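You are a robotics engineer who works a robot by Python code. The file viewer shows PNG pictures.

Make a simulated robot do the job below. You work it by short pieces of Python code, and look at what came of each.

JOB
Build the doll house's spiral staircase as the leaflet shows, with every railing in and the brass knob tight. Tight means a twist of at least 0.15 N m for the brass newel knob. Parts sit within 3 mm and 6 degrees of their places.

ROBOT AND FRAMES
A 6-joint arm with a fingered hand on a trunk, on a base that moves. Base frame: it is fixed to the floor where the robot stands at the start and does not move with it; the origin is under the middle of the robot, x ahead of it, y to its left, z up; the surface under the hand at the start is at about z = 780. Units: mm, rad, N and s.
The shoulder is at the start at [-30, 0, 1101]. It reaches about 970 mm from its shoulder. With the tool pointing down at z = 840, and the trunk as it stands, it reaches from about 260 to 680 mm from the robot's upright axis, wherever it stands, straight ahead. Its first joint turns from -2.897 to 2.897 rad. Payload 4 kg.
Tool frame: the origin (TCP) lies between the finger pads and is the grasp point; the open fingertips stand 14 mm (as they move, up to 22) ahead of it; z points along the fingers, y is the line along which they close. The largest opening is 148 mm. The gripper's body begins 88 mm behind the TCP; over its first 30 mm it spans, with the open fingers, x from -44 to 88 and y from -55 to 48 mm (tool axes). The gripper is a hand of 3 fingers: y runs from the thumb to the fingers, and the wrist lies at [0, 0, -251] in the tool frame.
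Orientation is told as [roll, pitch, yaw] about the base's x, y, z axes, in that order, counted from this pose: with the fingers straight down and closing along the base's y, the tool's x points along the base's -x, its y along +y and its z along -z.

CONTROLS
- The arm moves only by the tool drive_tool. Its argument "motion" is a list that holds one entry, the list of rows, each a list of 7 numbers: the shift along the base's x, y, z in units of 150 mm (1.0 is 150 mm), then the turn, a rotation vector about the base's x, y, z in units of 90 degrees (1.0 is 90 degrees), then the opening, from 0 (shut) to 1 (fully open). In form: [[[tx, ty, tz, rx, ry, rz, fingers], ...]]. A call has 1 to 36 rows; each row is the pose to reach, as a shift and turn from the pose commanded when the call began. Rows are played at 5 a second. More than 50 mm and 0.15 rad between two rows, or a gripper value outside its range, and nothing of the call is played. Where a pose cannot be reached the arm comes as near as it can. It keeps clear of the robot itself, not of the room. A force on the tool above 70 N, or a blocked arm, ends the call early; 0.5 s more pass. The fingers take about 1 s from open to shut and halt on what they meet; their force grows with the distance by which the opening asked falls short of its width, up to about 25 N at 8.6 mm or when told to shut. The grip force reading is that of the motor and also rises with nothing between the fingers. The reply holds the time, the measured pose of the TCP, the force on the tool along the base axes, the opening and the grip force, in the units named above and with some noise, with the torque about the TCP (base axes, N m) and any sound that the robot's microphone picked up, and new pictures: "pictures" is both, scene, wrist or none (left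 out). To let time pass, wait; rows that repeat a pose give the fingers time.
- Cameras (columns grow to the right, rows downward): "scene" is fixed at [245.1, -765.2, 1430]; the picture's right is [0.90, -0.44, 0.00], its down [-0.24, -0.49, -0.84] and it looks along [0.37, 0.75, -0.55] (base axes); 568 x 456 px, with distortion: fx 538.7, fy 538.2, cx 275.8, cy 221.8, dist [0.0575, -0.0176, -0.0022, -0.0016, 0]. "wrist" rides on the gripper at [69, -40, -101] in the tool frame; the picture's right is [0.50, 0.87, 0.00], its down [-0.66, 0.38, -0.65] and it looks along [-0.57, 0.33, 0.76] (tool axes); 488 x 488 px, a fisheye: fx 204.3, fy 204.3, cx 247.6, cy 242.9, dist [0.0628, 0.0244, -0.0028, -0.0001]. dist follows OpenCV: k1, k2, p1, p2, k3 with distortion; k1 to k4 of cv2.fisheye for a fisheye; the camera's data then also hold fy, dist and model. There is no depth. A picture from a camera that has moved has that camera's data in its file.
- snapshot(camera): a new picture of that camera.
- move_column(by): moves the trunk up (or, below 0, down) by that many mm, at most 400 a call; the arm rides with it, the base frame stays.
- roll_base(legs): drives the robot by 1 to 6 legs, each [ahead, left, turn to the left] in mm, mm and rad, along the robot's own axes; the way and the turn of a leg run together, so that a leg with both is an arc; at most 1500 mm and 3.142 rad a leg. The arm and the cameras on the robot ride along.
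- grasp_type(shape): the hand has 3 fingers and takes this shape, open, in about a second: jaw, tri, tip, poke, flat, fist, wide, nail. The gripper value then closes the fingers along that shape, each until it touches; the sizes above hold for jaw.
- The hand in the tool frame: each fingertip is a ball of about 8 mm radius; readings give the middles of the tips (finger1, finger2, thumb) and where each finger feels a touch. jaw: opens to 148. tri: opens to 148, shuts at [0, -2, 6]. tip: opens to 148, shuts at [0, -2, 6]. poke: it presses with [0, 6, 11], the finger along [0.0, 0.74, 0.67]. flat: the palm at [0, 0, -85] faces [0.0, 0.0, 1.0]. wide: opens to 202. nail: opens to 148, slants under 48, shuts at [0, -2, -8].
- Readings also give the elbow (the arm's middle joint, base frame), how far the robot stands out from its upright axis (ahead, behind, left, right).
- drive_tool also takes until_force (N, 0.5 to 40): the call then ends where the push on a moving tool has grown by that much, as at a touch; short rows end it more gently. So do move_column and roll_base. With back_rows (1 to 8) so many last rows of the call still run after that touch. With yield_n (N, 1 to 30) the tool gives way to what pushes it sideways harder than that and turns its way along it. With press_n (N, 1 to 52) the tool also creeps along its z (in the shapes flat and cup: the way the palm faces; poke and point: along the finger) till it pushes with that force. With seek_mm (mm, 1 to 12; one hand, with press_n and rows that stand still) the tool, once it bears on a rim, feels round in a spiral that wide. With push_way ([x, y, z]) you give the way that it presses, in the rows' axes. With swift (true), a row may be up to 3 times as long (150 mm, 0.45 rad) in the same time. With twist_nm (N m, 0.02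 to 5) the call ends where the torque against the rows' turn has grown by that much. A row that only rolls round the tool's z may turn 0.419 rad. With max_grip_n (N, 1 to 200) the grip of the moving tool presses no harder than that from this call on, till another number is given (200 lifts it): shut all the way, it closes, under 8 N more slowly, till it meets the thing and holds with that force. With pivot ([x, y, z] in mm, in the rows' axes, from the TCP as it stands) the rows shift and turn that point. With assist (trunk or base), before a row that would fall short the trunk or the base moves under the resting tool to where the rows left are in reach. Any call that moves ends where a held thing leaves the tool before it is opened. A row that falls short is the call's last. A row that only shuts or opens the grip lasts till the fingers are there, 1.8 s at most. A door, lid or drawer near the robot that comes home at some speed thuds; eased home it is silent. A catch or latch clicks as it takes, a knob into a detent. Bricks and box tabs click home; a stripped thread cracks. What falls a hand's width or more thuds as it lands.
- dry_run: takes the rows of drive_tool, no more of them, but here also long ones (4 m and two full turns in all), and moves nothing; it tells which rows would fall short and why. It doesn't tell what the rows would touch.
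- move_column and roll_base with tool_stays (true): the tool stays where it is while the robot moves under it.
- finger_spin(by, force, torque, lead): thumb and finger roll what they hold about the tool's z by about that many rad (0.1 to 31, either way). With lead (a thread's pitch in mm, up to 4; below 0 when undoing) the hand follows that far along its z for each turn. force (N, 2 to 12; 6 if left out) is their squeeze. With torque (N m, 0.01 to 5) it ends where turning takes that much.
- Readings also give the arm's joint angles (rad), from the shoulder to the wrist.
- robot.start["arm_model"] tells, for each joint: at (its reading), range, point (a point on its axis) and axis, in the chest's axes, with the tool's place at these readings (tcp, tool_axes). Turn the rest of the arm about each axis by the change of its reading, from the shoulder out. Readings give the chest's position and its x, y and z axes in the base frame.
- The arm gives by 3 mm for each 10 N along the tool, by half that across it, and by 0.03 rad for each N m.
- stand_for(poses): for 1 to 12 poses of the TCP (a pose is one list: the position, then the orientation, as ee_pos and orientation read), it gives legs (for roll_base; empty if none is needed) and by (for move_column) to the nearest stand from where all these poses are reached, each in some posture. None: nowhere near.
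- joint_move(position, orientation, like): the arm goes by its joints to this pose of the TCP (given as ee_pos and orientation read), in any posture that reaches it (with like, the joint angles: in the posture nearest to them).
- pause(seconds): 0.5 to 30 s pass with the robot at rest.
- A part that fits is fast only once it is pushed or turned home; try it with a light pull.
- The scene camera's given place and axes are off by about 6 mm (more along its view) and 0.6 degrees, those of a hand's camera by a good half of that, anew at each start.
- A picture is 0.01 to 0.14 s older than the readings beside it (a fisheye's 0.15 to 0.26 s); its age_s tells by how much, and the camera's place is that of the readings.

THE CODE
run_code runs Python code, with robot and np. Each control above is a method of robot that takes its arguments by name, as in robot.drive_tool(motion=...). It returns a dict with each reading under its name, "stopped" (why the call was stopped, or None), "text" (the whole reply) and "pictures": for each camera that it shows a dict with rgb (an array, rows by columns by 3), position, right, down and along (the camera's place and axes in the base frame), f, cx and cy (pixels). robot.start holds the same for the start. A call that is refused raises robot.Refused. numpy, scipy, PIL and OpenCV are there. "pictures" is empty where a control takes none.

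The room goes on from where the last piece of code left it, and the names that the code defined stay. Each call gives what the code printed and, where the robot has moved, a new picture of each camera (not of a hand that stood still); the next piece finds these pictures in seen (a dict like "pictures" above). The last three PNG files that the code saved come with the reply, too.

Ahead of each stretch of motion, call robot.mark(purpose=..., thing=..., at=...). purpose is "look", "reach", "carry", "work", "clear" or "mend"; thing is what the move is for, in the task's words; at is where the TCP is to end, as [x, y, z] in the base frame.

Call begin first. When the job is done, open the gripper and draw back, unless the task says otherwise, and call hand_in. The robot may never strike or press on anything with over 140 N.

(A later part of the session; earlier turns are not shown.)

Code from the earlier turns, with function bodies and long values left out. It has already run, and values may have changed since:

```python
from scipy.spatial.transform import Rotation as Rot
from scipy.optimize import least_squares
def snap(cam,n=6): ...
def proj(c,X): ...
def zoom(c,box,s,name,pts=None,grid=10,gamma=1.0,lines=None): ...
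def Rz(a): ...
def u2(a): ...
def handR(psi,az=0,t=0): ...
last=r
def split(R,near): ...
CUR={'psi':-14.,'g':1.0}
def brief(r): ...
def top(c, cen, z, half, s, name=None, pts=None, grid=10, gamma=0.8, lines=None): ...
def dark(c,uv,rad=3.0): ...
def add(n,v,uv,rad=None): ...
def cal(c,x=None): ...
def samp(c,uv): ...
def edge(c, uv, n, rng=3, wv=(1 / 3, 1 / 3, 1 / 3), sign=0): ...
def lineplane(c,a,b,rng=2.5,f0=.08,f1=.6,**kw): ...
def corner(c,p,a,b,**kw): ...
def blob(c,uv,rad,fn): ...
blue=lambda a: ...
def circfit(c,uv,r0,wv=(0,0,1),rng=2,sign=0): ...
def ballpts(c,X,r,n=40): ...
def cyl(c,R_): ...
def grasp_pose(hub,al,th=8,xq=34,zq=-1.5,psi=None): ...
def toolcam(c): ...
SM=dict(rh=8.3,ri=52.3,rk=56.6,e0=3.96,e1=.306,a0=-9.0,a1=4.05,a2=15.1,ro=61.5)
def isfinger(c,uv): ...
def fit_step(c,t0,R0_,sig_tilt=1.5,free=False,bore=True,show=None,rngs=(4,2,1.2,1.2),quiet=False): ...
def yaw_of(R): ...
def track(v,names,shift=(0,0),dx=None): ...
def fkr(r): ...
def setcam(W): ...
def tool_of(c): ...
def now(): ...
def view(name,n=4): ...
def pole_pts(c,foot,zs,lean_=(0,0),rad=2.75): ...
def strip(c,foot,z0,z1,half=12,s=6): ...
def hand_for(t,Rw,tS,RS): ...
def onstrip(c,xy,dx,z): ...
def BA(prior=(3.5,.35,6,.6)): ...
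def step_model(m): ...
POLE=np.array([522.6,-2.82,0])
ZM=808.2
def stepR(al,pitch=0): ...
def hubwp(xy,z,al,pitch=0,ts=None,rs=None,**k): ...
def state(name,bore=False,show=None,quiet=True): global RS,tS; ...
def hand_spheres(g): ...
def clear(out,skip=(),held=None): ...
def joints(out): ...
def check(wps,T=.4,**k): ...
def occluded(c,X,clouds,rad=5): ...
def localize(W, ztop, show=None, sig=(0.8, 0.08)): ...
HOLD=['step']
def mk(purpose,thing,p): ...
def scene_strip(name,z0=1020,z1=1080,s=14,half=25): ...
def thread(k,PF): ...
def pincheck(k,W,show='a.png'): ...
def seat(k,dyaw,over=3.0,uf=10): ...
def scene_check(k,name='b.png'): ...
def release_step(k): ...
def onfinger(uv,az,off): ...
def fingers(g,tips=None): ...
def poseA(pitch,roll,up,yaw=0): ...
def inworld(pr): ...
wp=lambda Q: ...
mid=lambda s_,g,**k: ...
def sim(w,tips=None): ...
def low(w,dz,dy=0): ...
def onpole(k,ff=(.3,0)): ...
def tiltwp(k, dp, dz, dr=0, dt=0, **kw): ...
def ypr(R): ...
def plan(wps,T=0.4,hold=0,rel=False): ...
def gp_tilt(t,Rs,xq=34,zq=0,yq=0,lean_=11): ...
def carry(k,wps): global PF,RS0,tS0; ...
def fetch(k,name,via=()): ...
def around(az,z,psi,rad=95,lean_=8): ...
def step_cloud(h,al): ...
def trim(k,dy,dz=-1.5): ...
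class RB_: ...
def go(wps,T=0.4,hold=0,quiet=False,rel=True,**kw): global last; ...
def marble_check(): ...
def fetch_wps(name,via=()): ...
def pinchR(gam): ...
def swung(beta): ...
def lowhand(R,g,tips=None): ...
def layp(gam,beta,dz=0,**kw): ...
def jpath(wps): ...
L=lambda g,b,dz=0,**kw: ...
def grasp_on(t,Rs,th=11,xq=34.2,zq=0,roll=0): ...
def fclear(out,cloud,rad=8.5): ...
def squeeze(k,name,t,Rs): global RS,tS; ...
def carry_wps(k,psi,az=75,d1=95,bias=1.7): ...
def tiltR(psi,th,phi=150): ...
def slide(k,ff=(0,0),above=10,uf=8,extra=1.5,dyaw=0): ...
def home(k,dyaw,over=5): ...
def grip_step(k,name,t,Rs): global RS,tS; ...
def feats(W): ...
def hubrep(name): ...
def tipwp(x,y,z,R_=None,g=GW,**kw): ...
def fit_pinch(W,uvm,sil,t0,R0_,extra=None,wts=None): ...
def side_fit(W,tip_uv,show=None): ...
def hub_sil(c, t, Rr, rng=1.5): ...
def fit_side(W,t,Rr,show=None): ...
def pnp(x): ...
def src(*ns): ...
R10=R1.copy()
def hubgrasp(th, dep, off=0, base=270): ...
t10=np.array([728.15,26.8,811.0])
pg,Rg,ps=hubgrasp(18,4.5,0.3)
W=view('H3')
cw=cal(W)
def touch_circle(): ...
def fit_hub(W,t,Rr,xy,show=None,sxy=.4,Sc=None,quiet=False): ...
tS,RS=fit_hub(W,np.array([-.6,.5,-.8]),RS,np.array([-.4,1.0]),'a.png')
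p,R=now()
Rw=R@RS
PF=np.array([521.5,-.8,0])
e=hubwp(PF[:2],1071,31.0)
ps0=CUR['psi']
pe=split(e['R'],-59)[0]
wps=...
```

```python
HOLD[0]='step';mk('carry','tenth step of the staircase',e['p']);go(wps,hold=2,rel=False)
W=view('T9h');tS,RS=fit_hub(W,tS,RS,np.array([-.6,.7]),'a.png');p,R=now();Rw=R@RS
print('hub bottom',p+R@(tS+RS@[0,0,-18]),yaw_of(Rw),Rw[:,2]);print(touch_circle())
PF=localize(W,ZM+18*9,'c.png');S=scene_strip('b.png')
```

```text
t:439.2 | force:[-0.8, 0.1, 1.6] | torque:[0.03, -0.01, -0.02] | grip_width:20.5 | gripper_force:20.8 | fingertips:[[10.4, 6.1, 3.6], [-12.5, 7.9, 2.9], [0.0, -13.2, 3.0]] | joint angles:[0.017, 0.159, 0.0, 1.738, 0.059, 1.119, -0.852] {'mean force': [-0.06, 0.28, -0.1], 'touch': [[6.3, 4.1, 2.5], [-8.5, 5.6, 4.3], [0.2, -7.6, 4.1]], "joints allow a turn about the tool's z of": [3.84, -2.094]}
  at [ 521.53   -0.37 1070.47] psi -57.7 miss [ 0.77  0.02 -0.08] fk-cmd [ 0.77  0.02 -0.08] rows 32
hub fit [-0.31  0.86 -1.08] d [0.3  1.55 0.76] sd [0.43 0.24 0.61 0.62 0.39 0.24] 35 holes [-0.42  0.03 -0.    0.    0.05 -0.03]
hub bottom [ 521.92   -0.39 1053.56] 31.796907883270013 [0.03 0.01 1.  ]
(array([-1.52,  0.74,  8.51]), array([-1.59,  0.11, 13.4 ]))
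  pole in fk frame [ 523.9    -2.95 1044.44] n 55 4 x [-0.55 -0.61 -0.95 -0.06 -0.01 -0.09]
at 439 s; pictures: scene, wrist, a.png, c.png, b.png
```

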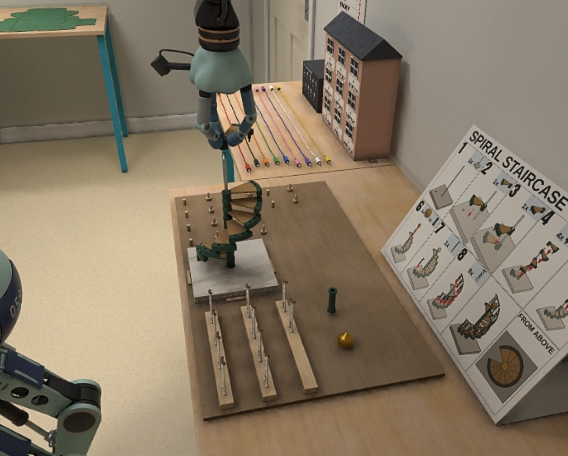

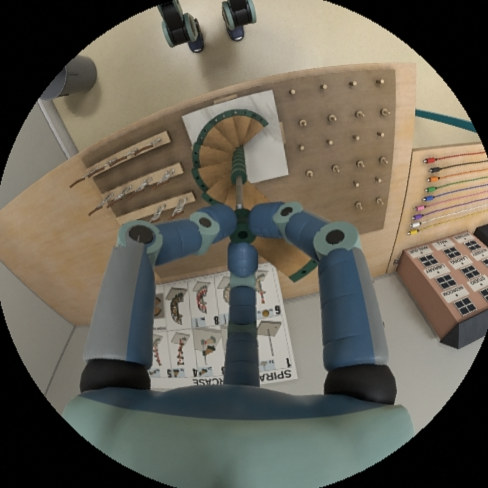

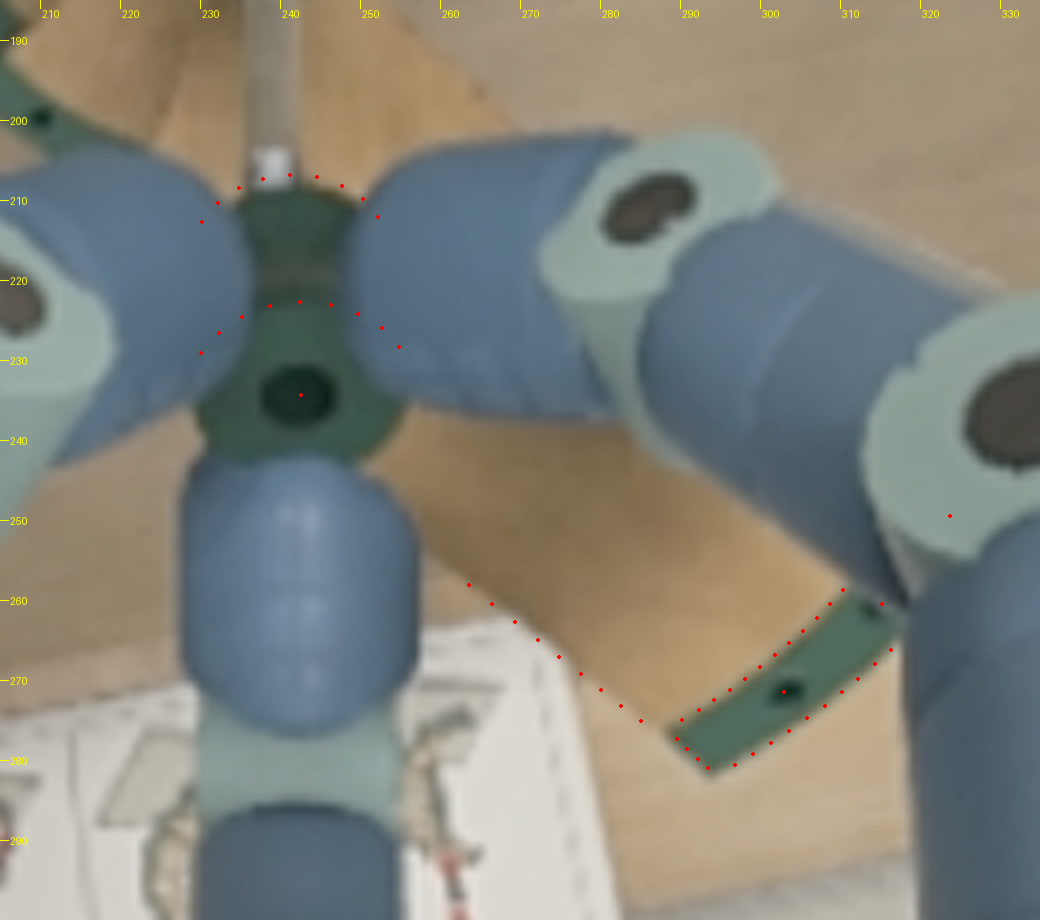

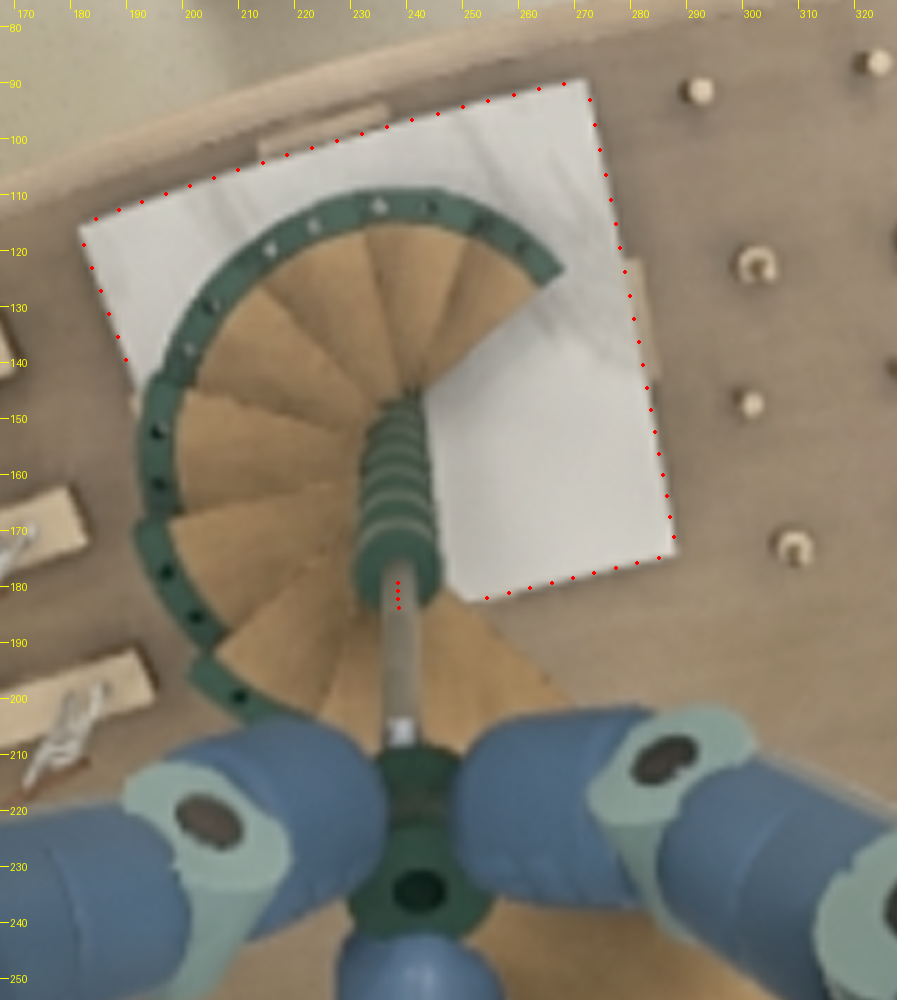

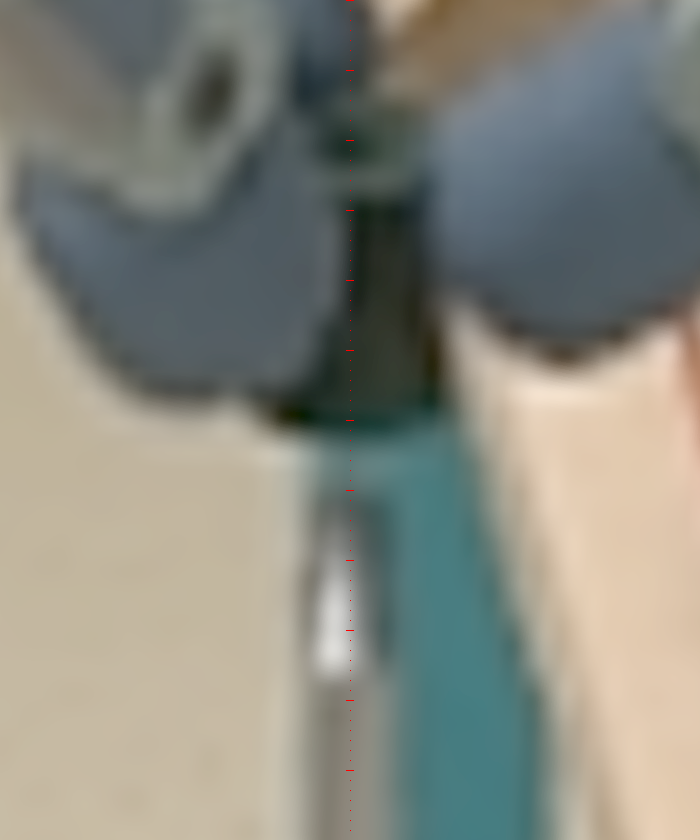

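```python
cs=cal(S);p,R=now();Rw=R@RS;h=p+R@tS
def outline(h,Rw):
    L=[[8.25*u2(a)+[0,0,z] for a in range(0,361,15)] for z in(0,-18)]+[[r_*u2(a)+[0,0,z] for a in range(-20,21,4)] for r_,z in((52,0),(61.5,0),(52,-9),(61.5,-9))]+[[8*u2(s*45),61.5*u2(s*20)] for s in(1,-1)]+[[56.6*u2(-15)+[0,0,z] for z in(-9,-24.5)]]
    return [h+np.array(l)@Rw.T for l in L]
hh=np.array([POLE[0]+.8,POLE[1]+1.7,h[2]-1])
u=proj(cs,hh);box=(u[0]-18,u[1]-24,u[0]+42,u[1]+26)
zoom(S,box,17,'a.png',gamma=.65,lines=[proj(cs,l) for l in outline(hh,Rw)]);zoom(S,box,17,'b.png',gamma=.65)
zoom(W,(222,190,262,250),16,'c.png',gamma=.6,grid=5)
```

```text
at 439 s; pictures: a.png, b.png, c.png
```

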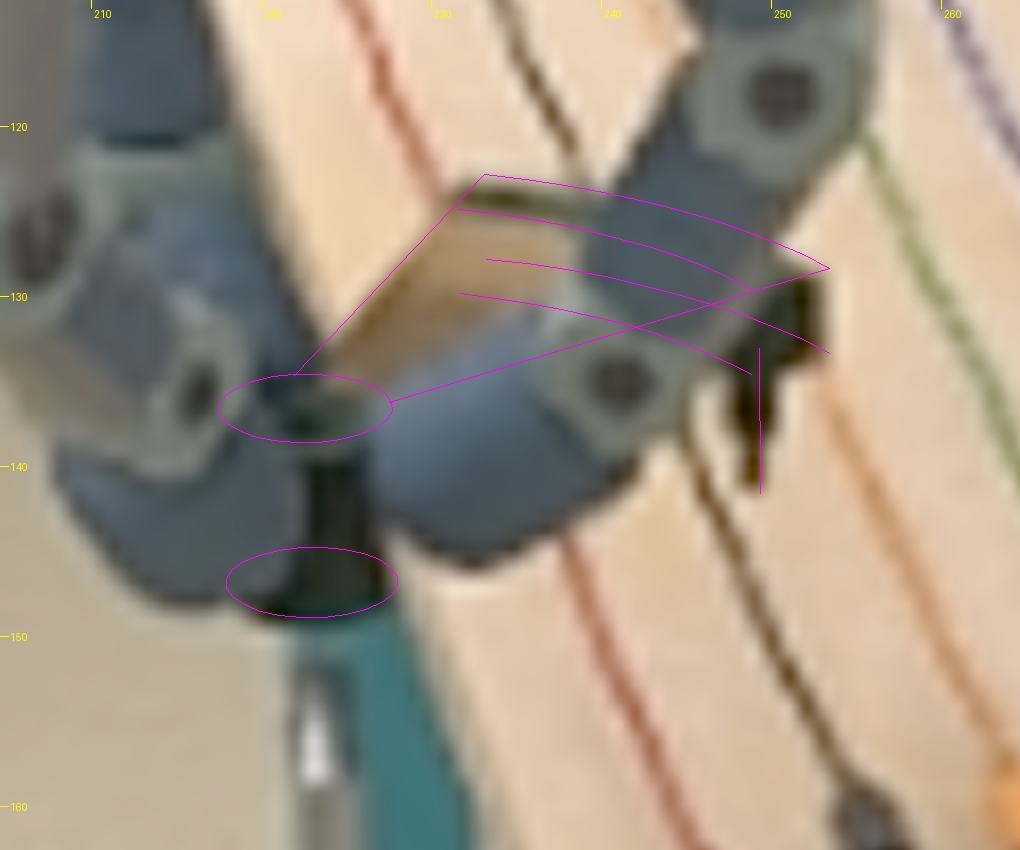

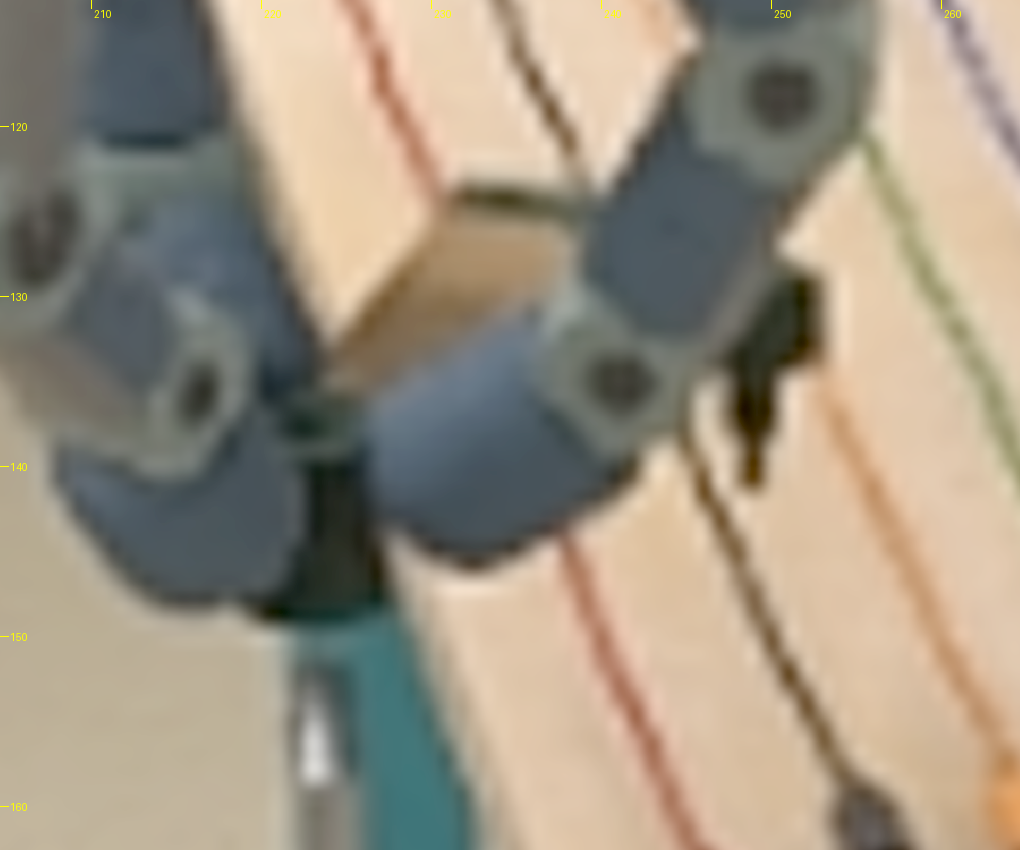

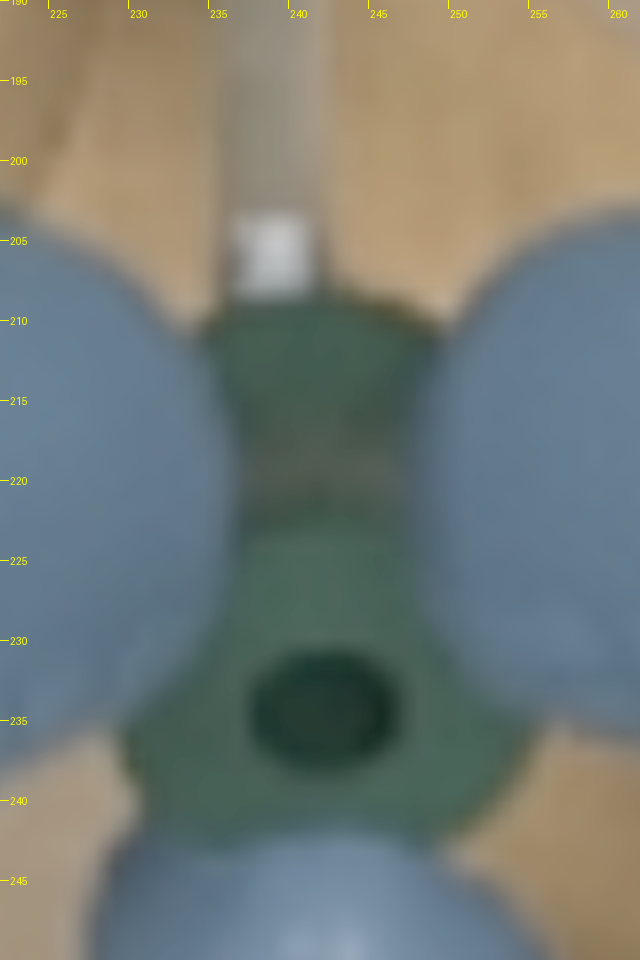

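```python
def nudge(pv,d,Q=np.eye(3),**k):
    p,R=now();return dict(p=pv+Q@(p-pv)+np.array(d,float),R=Q@R,**k)
def level(n,gain=1.):
    ax=np.cross(n,[0,0,1.]);return Rot.from_rotvec(gain*ax).as_matrix()
hb=p+R@(tS+RS@[0,0,-18]);mk('work','tenth step of the staircase',p+[0,-1.6,-82])
go([nudge(hb,[-.2,-1.5,-4.3],Rz(-.6)@level(Rw[:,2],.8),t=.4)],T=.2,hold=2,until_force=3)
W=view('T9i');p,R=now();Rw=R@RS;print('hub bottom',p+R@(tS+RS@[0,0,-18]),yaw_of(Rw),Rw[:,2])
S=scene_strip('b.png');zoom(W,(222,190,262,250),16,'c.png',gamma=.6,grid=5)
```

```text
t:440.4 | force:[-1.1, -0.1, -0.9] | torque:[-0.02, -0.03, 0.02] | grip_width:20.2 | gripper_force:20.2 | fingertips:[[10.4, 6.1, 3.6], [-12.5, 7.9, 2.9], [-0.1, -12.7, 4.6]] | joint angles:[0.026, 0.147, 0.0, 1.77, 0.072, 1.077, -0.86] {'mean force': [0.34, 0.13, -0.48], 'touch': [[7.3, 3.9, 2.6], [-8.3, 4.9, 3.7], [0.6, -7.6, 4.1]], "joints allow a turn about the tool's z of": [3.84, -2.094]}
  at [ 520.15   -1.77 1065.82] psi -58.2 miss [-0.8   0.21 -0.34] fk-cmd [-0.18  0.22 -0.41] rows 5
hub bottom [ 520.95   -1.75 1048.92] 31.252172767123113 [0.   0.01 1.  ]
at 440 s; pictures: scene, wrist, b.png, c.png
```

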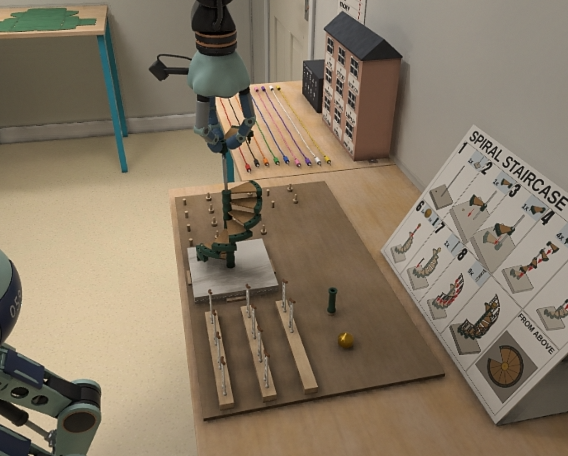

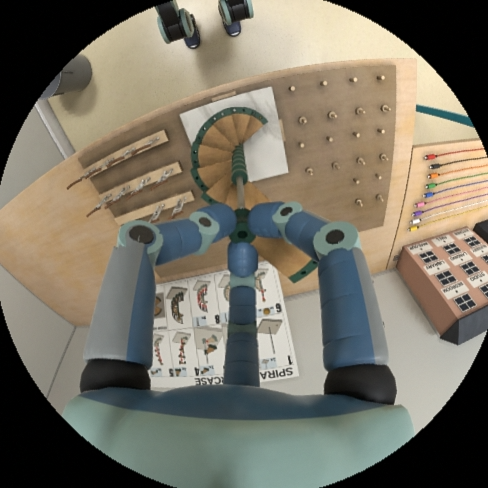

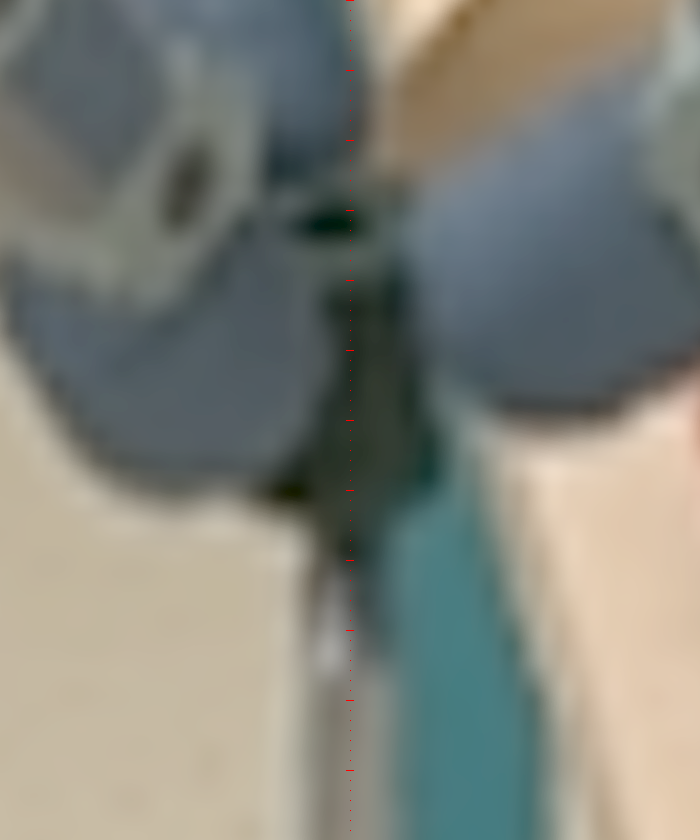

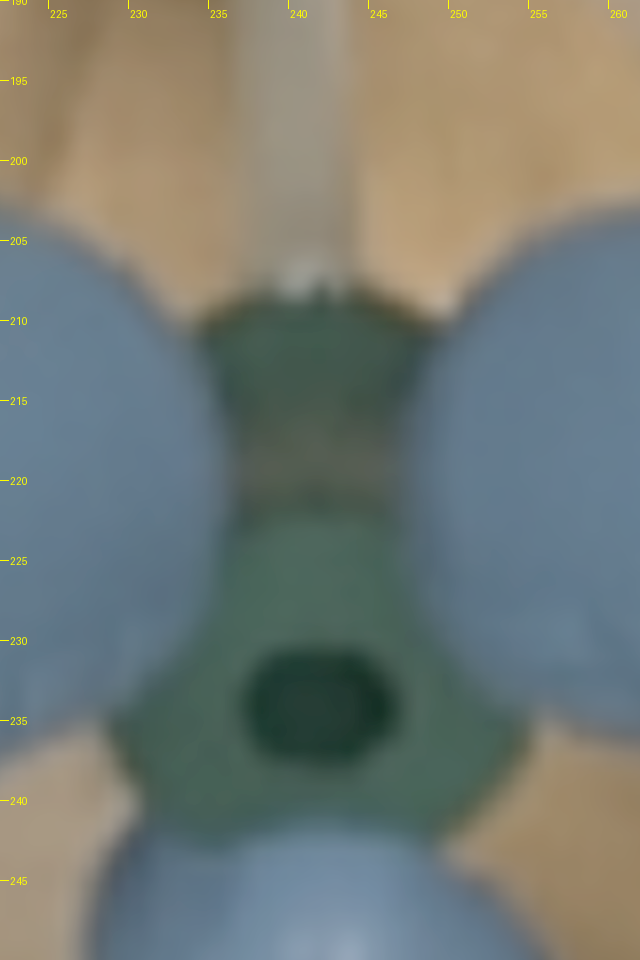

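```python
p,R=now();go([dict(p=p+[.75,-.65,-1],t=.3),dict(p=p+[.75,-.65,-17],v=12)],T=.2,hold=2,until_force=5)
W=view('T9j');tS,RS=fit_hub(W,tS,RS,np.array([-.6,.7]),'a.png');p,R=now();Rw=R@RS;print('hub bottom',p+R@(tS+RS@[0,0,-18]),yaw_of(Rw),Rw[:,2])
S=scene_strip('b.png')
```

```text
t:443.3 | force:[-0.4, 0.9, 0.4] | torque:[0.01, 0.03, 0.01] | grip_width:12.9 | gripper_force:20.1 | fingertips:[[7.7, 2.7, 2.6], [-10.2, 5.1, 3.8], [0.0, -7.2, 2.7]] | joint angles:[0.028, 0.168, 0.0, 1.791, 0.075, 1.035, -0.866] {'mean force': [0.96, 1.52, 0.39], 'touch': [[8.2, 4.1, 12.0], [-8.3, 4.6, 11.5], [0.3, -9.0, 10.5]], "joints allow a turn about the tool's z of": [3.84, -2.094]}
  at [ 521.48   -2.7  1049.27] psi -58.2 miss [ 0.58 -0.28  0.46] fk-cmd [ 0.39 -0.06  0.05] rows 12
hub fit [-0.41  1.13  1.66] d [-0.32 -1.22 -2.99] sd [0.44 0.25 0.66 4.   0.53 0.74] 3 holes [ 0.    0.    0.    0.   -0.03  0.01]
hub bottom [ 522.99   -2.36 1029.65] 28.260641978604653 [-0.02 -0.    1.  ]
at 443 s; pictures: scene, wrist, a.png, b.png
```

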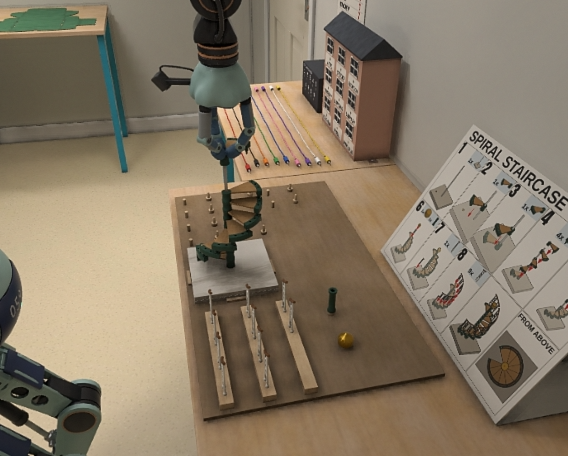

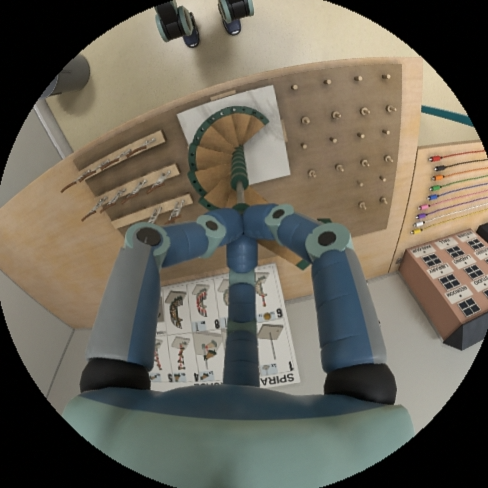

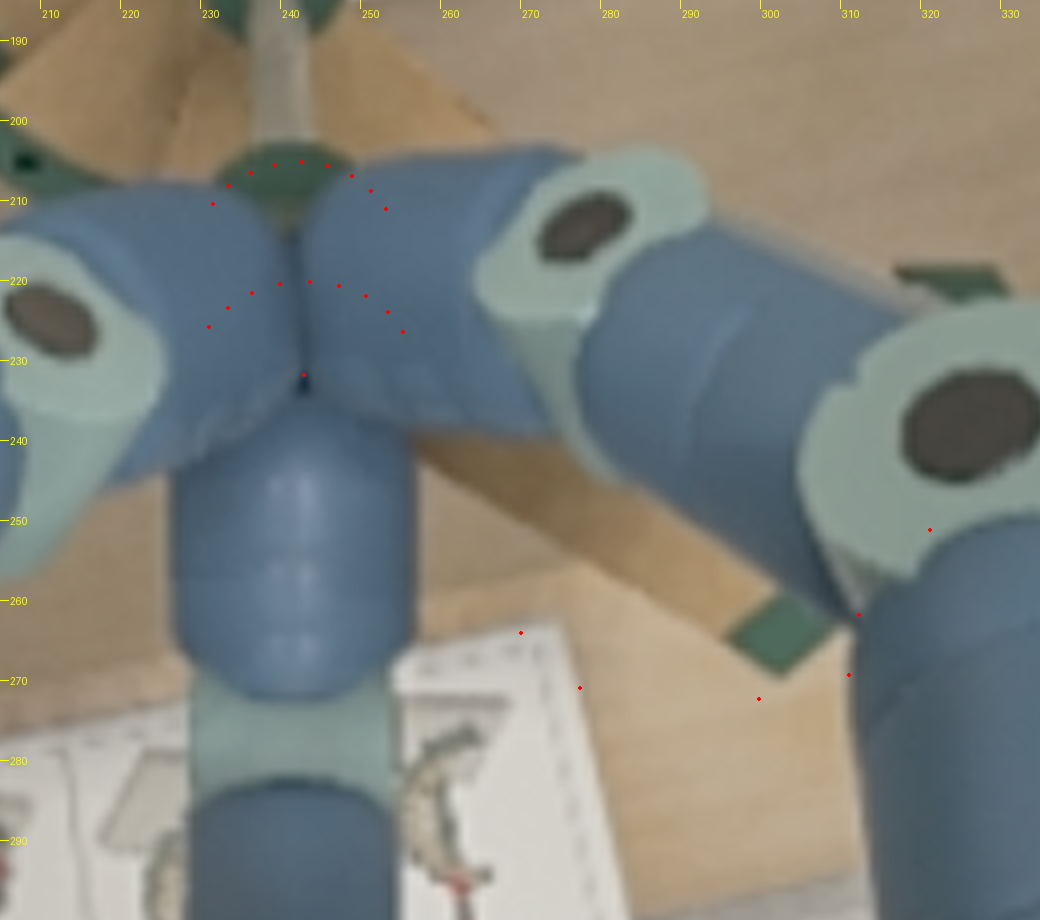

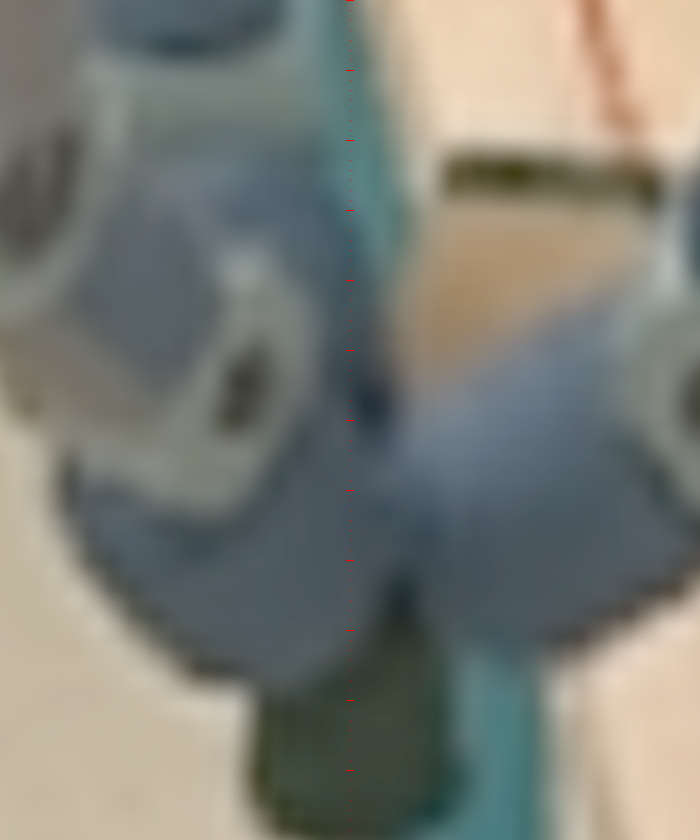

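```python
cs=cal(S);cw=cal(W);p,R=now()
for nm,z,al in(('a.png',1041.5,39),):
    hh=np.array([POLE[0],POLE[1],z]);u=proj(cs,hh);box=(u[0]-18,u[1]-30,u[0]+42,u[1]+24)
    zoom(S,box,17,'a.png',gamma=.65,lines=[proj(cs,l) for l in outline(hh,Rz(al))]);zoom(S,box,17,'b.png',gamma=.65)
    hf=np.array([521.6,-2.6,z+1.3]);zoom(W,(205,185,345,300),8,'c.png',gamma=.7,lines=[proj(cw,l) for l in outline(hf,Rz(al))])
print(last['text'])
```

```text
t: 443.3
ee_pos: [523.3, -1.4, 1049.5]
orientation: [0.041, 0.044, -1.017]
force: [-0.4, 0.9, 0.4]
mean force: [0.96, 1.52, 0.39]
torque: [0.01, 0.03, 0.01]
grip_width: 12.9
gripper_force: 20.1
shape: jaw
fingertips: [[7.7, 2.7, 2.6], [-10.2, 5.1, 3.8], [0.0, -7.2, 2.7]]
touch: [[8.2, 4.1, 12.0], [-8.3, 4.6, 11.5], [0.3, -9.0, 10.5]]
joint angles: [0.028, 0.168, 0.0, 1.791, 0.075, 1.035, -0.866]
elbow: [211.3, 66.2, 1445.4]
joints allow a turn about the tool's z of: [3.84, -2.094]
trunk travel left (down, up): [-253.0, 64.0]
robot x, y, heading: [93.9, 100.4, -0.245]
stands out: [496.0, 291.0, 355.0, 260.0]
chest position: [36.8, 115.3, 1106.2]
chest axes: [[0.9589, -0.2395, -0.1522], [0.2423, 0.9702, -0.0002], [0.1478, -0.0367, 0.9883]]
at 443 s; pictures: a.png, b.png, c.png
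```

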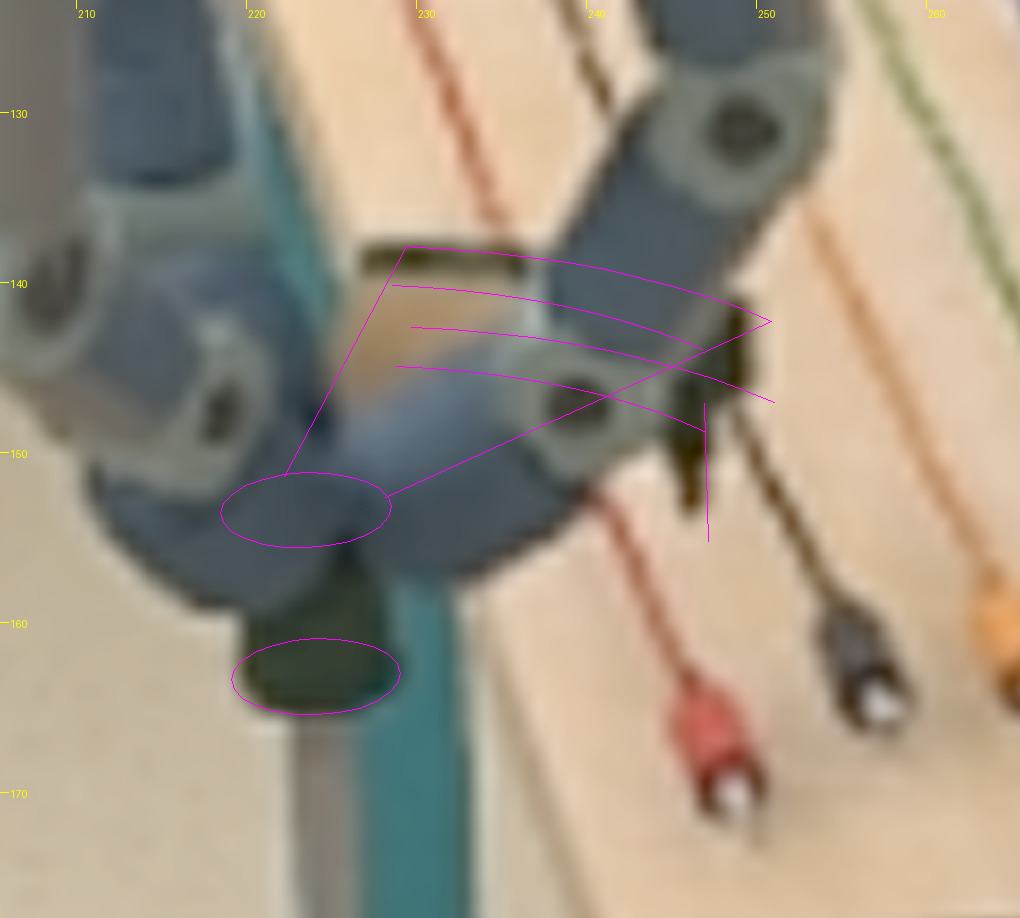

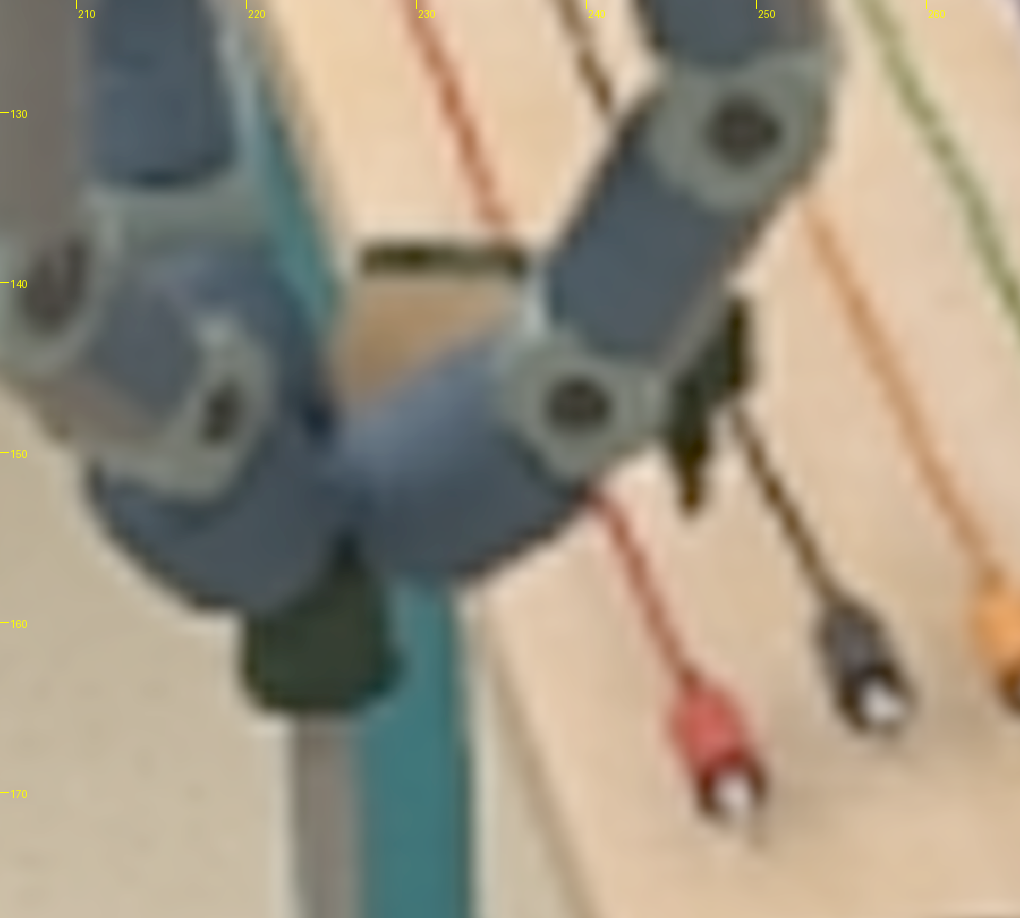

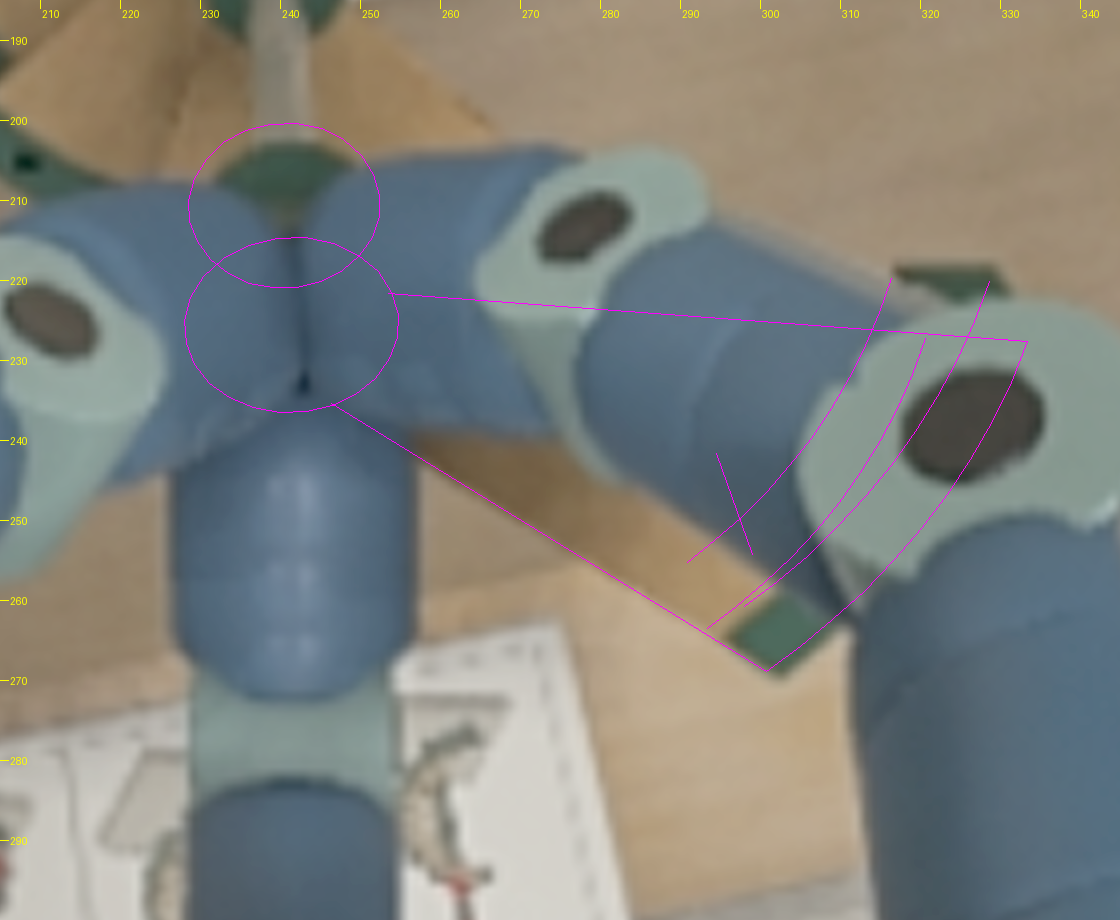

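```python
p,R=now();PF=np.array([521.7,-2.6,1040]);w1=nudge(PF,[.3,.4,-1],Rz(-10.4),t=.7);w2=dict(p=w1['p']+[0,0,-12],v=14)
go([w1,w2],T=.2,hold=2,until_force=5)
W=view('T9k');S=snap('scene',8);cs=cal(S);cw=cal(W);p,R=now()
def ovl(z,al,dxy=(0,0)):
    hh=np.array([POLE[0],POLE[1],z]);u=proj(cs,hh);box=(u[0]-18,u[1]-30,u[0]+42,u[1]+30)
    zoom(S,box,16,'a.png',gamma=.65,lines=[proj(cs,l) for l in outline(hh,Rz(al))])
    hf=np.array([PF[0]+dxy[0],PF[1]+dxy[1],z+1.3]);zoom(W,(205,185,345,300),8,'c.png',gamma=.7,lines=[proj(cw,l) for l in outline(hf,Rz(al))])
ovl(p[2]-7.5,31,(1.2,-.6))
```

```text
t:445.7 | force:[0.4, 0.6, 1.6] | torque:[-0.04, 0.02, -0.01] | grip_width:13.3 | gripper_force:20.0 | fingertips:[[7.7, 2.7, 2.6], [-10.2, 5.1, 3.8], [0.0, -7.2, 2.7]] | joint angles:[0.03, 0.176, 0.0, 1.82, 0.086, 0.99, -0.695] {'mean force': [0.85, -0.66, 1.45], 'touch': [[7.3, 3.8, 11.7], [-7.8, 5.3, 12.7], [0.6, -7.5, 11.2]], "joints allow a turn about the tool's z of": [3.665, -2.269]}
  at [ 520.94   -1.87 1036.58] psi -68.6 miss [-0.82  0.4   0.31] fk-cmd [-0.51  0.35  0.35] rows 11
at 446 s; pictures: scene, wrist, a.png, c.png
```

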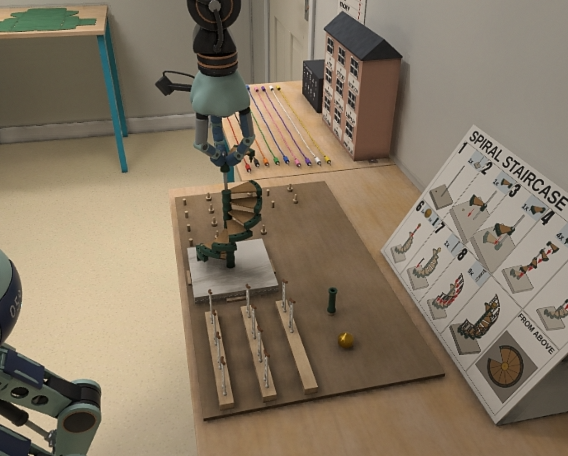

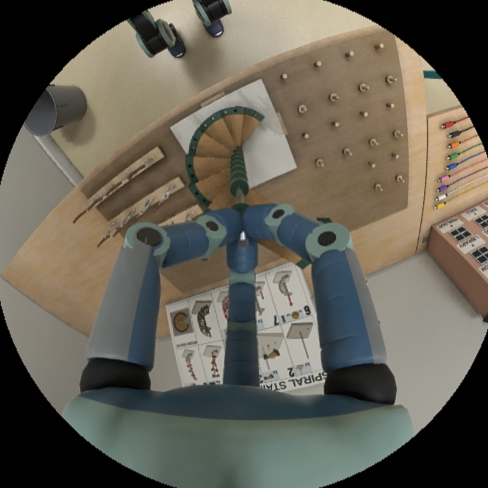

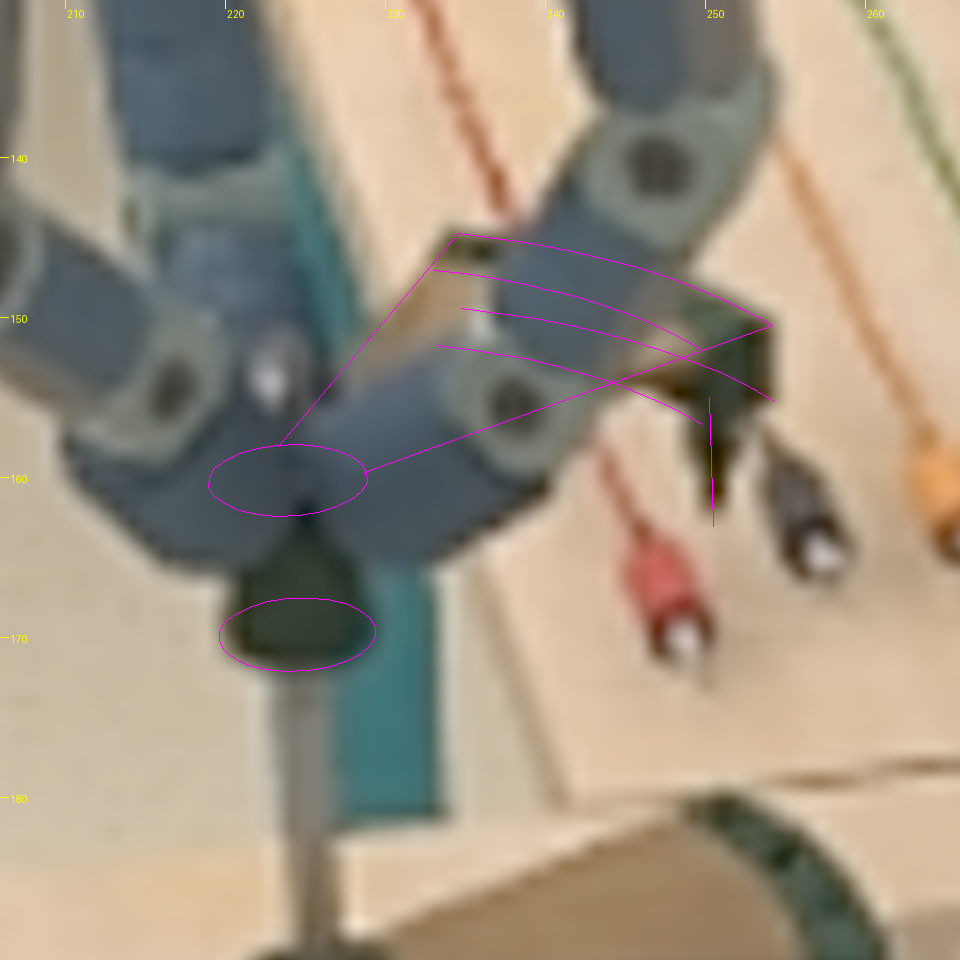

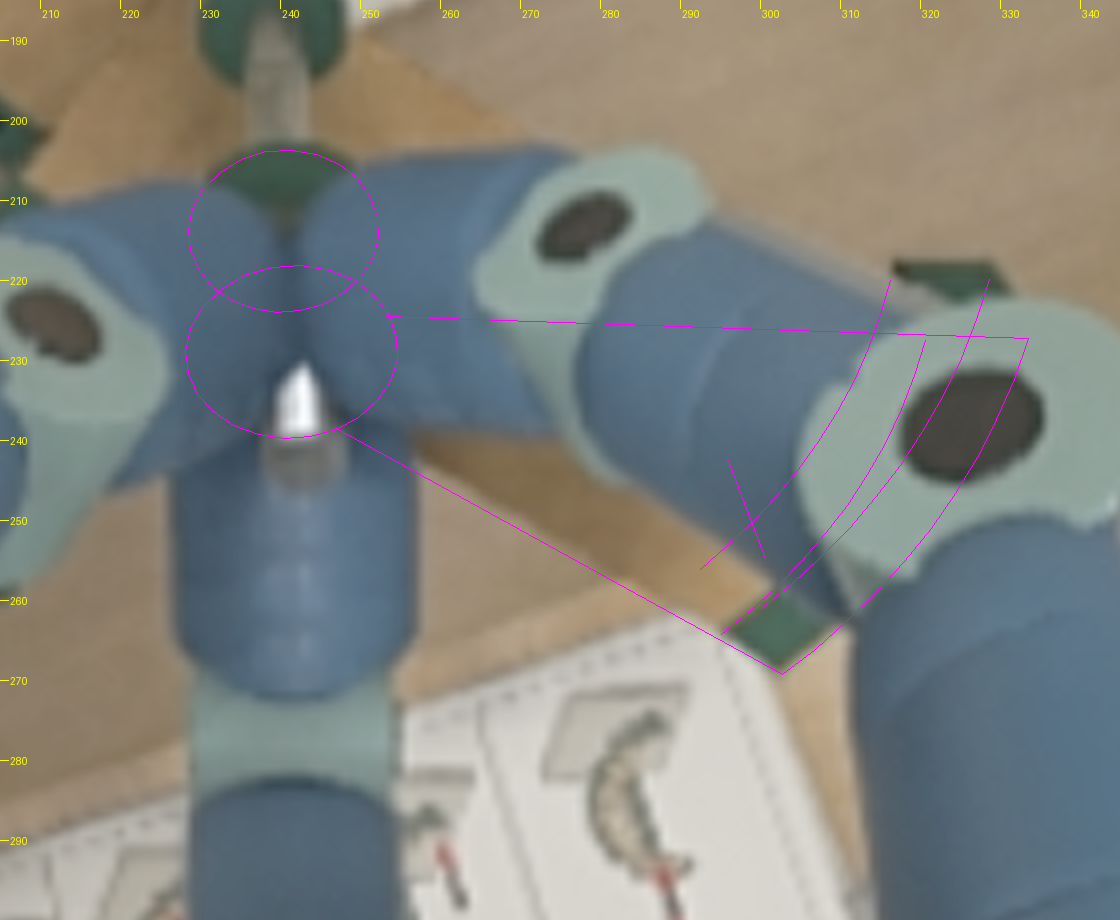

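```python
p,R=now();w1=nudge(PF,[.5,-.3,-32.5],Rz(-.3),v=25)
go([w1],T=.2,hold=2,until_force=6)
W=view('T9l');S=snap('scene',8);cs=cal(S);cw=cal(W);p,R=now();ovl(p[2]-7.0,31,(.8,-.3))
u=proj(cs,POLE+56.6*u2(16)+[0,0,972]);zoom(S,(u[0]-14,u[1]-16,u[0]+14,u[1]+12),32,'b.png',gamma=.6,grid=2,pts=proj(cs,[POLE+56.6*u2(.8+a)+[0,0,970.2] for a in(-9,4.05,15.05)]))
```

```text
t:447.9 | force:[0.5, -0.2, 1.2] | torque:[-0.03, 0.01, 0.02] | grip_width:13.1 | gripper_force:20.3 | fingertips:[[8.2, 3.4, 4.6], [-10.2, 5.1, 3.8], [0.0, -7.2, 2.7]] | joint angles:[0.03, 0.218, 0.0, 1.862, 0.089, 0.902, -0.695] {'mean force': [0.13, -0.25, 0.83], 'touch': [[7.2, 4.0, 12.5], [-8.1, 4.9, 12.0], [-0.7, -7.8, 11.1]], "joints allow a turn about the tool's z of": [3.665, -2.269]}
  at [ 521.75   -2.79 1004.22] psi -69.0 miss [ 0.3  -0.62  0.14] fk-cmd [-0.1  -0.35  0.41] rows 10
at 448 s; pictures: scene, wrist, a.png, c.png, b.png
```

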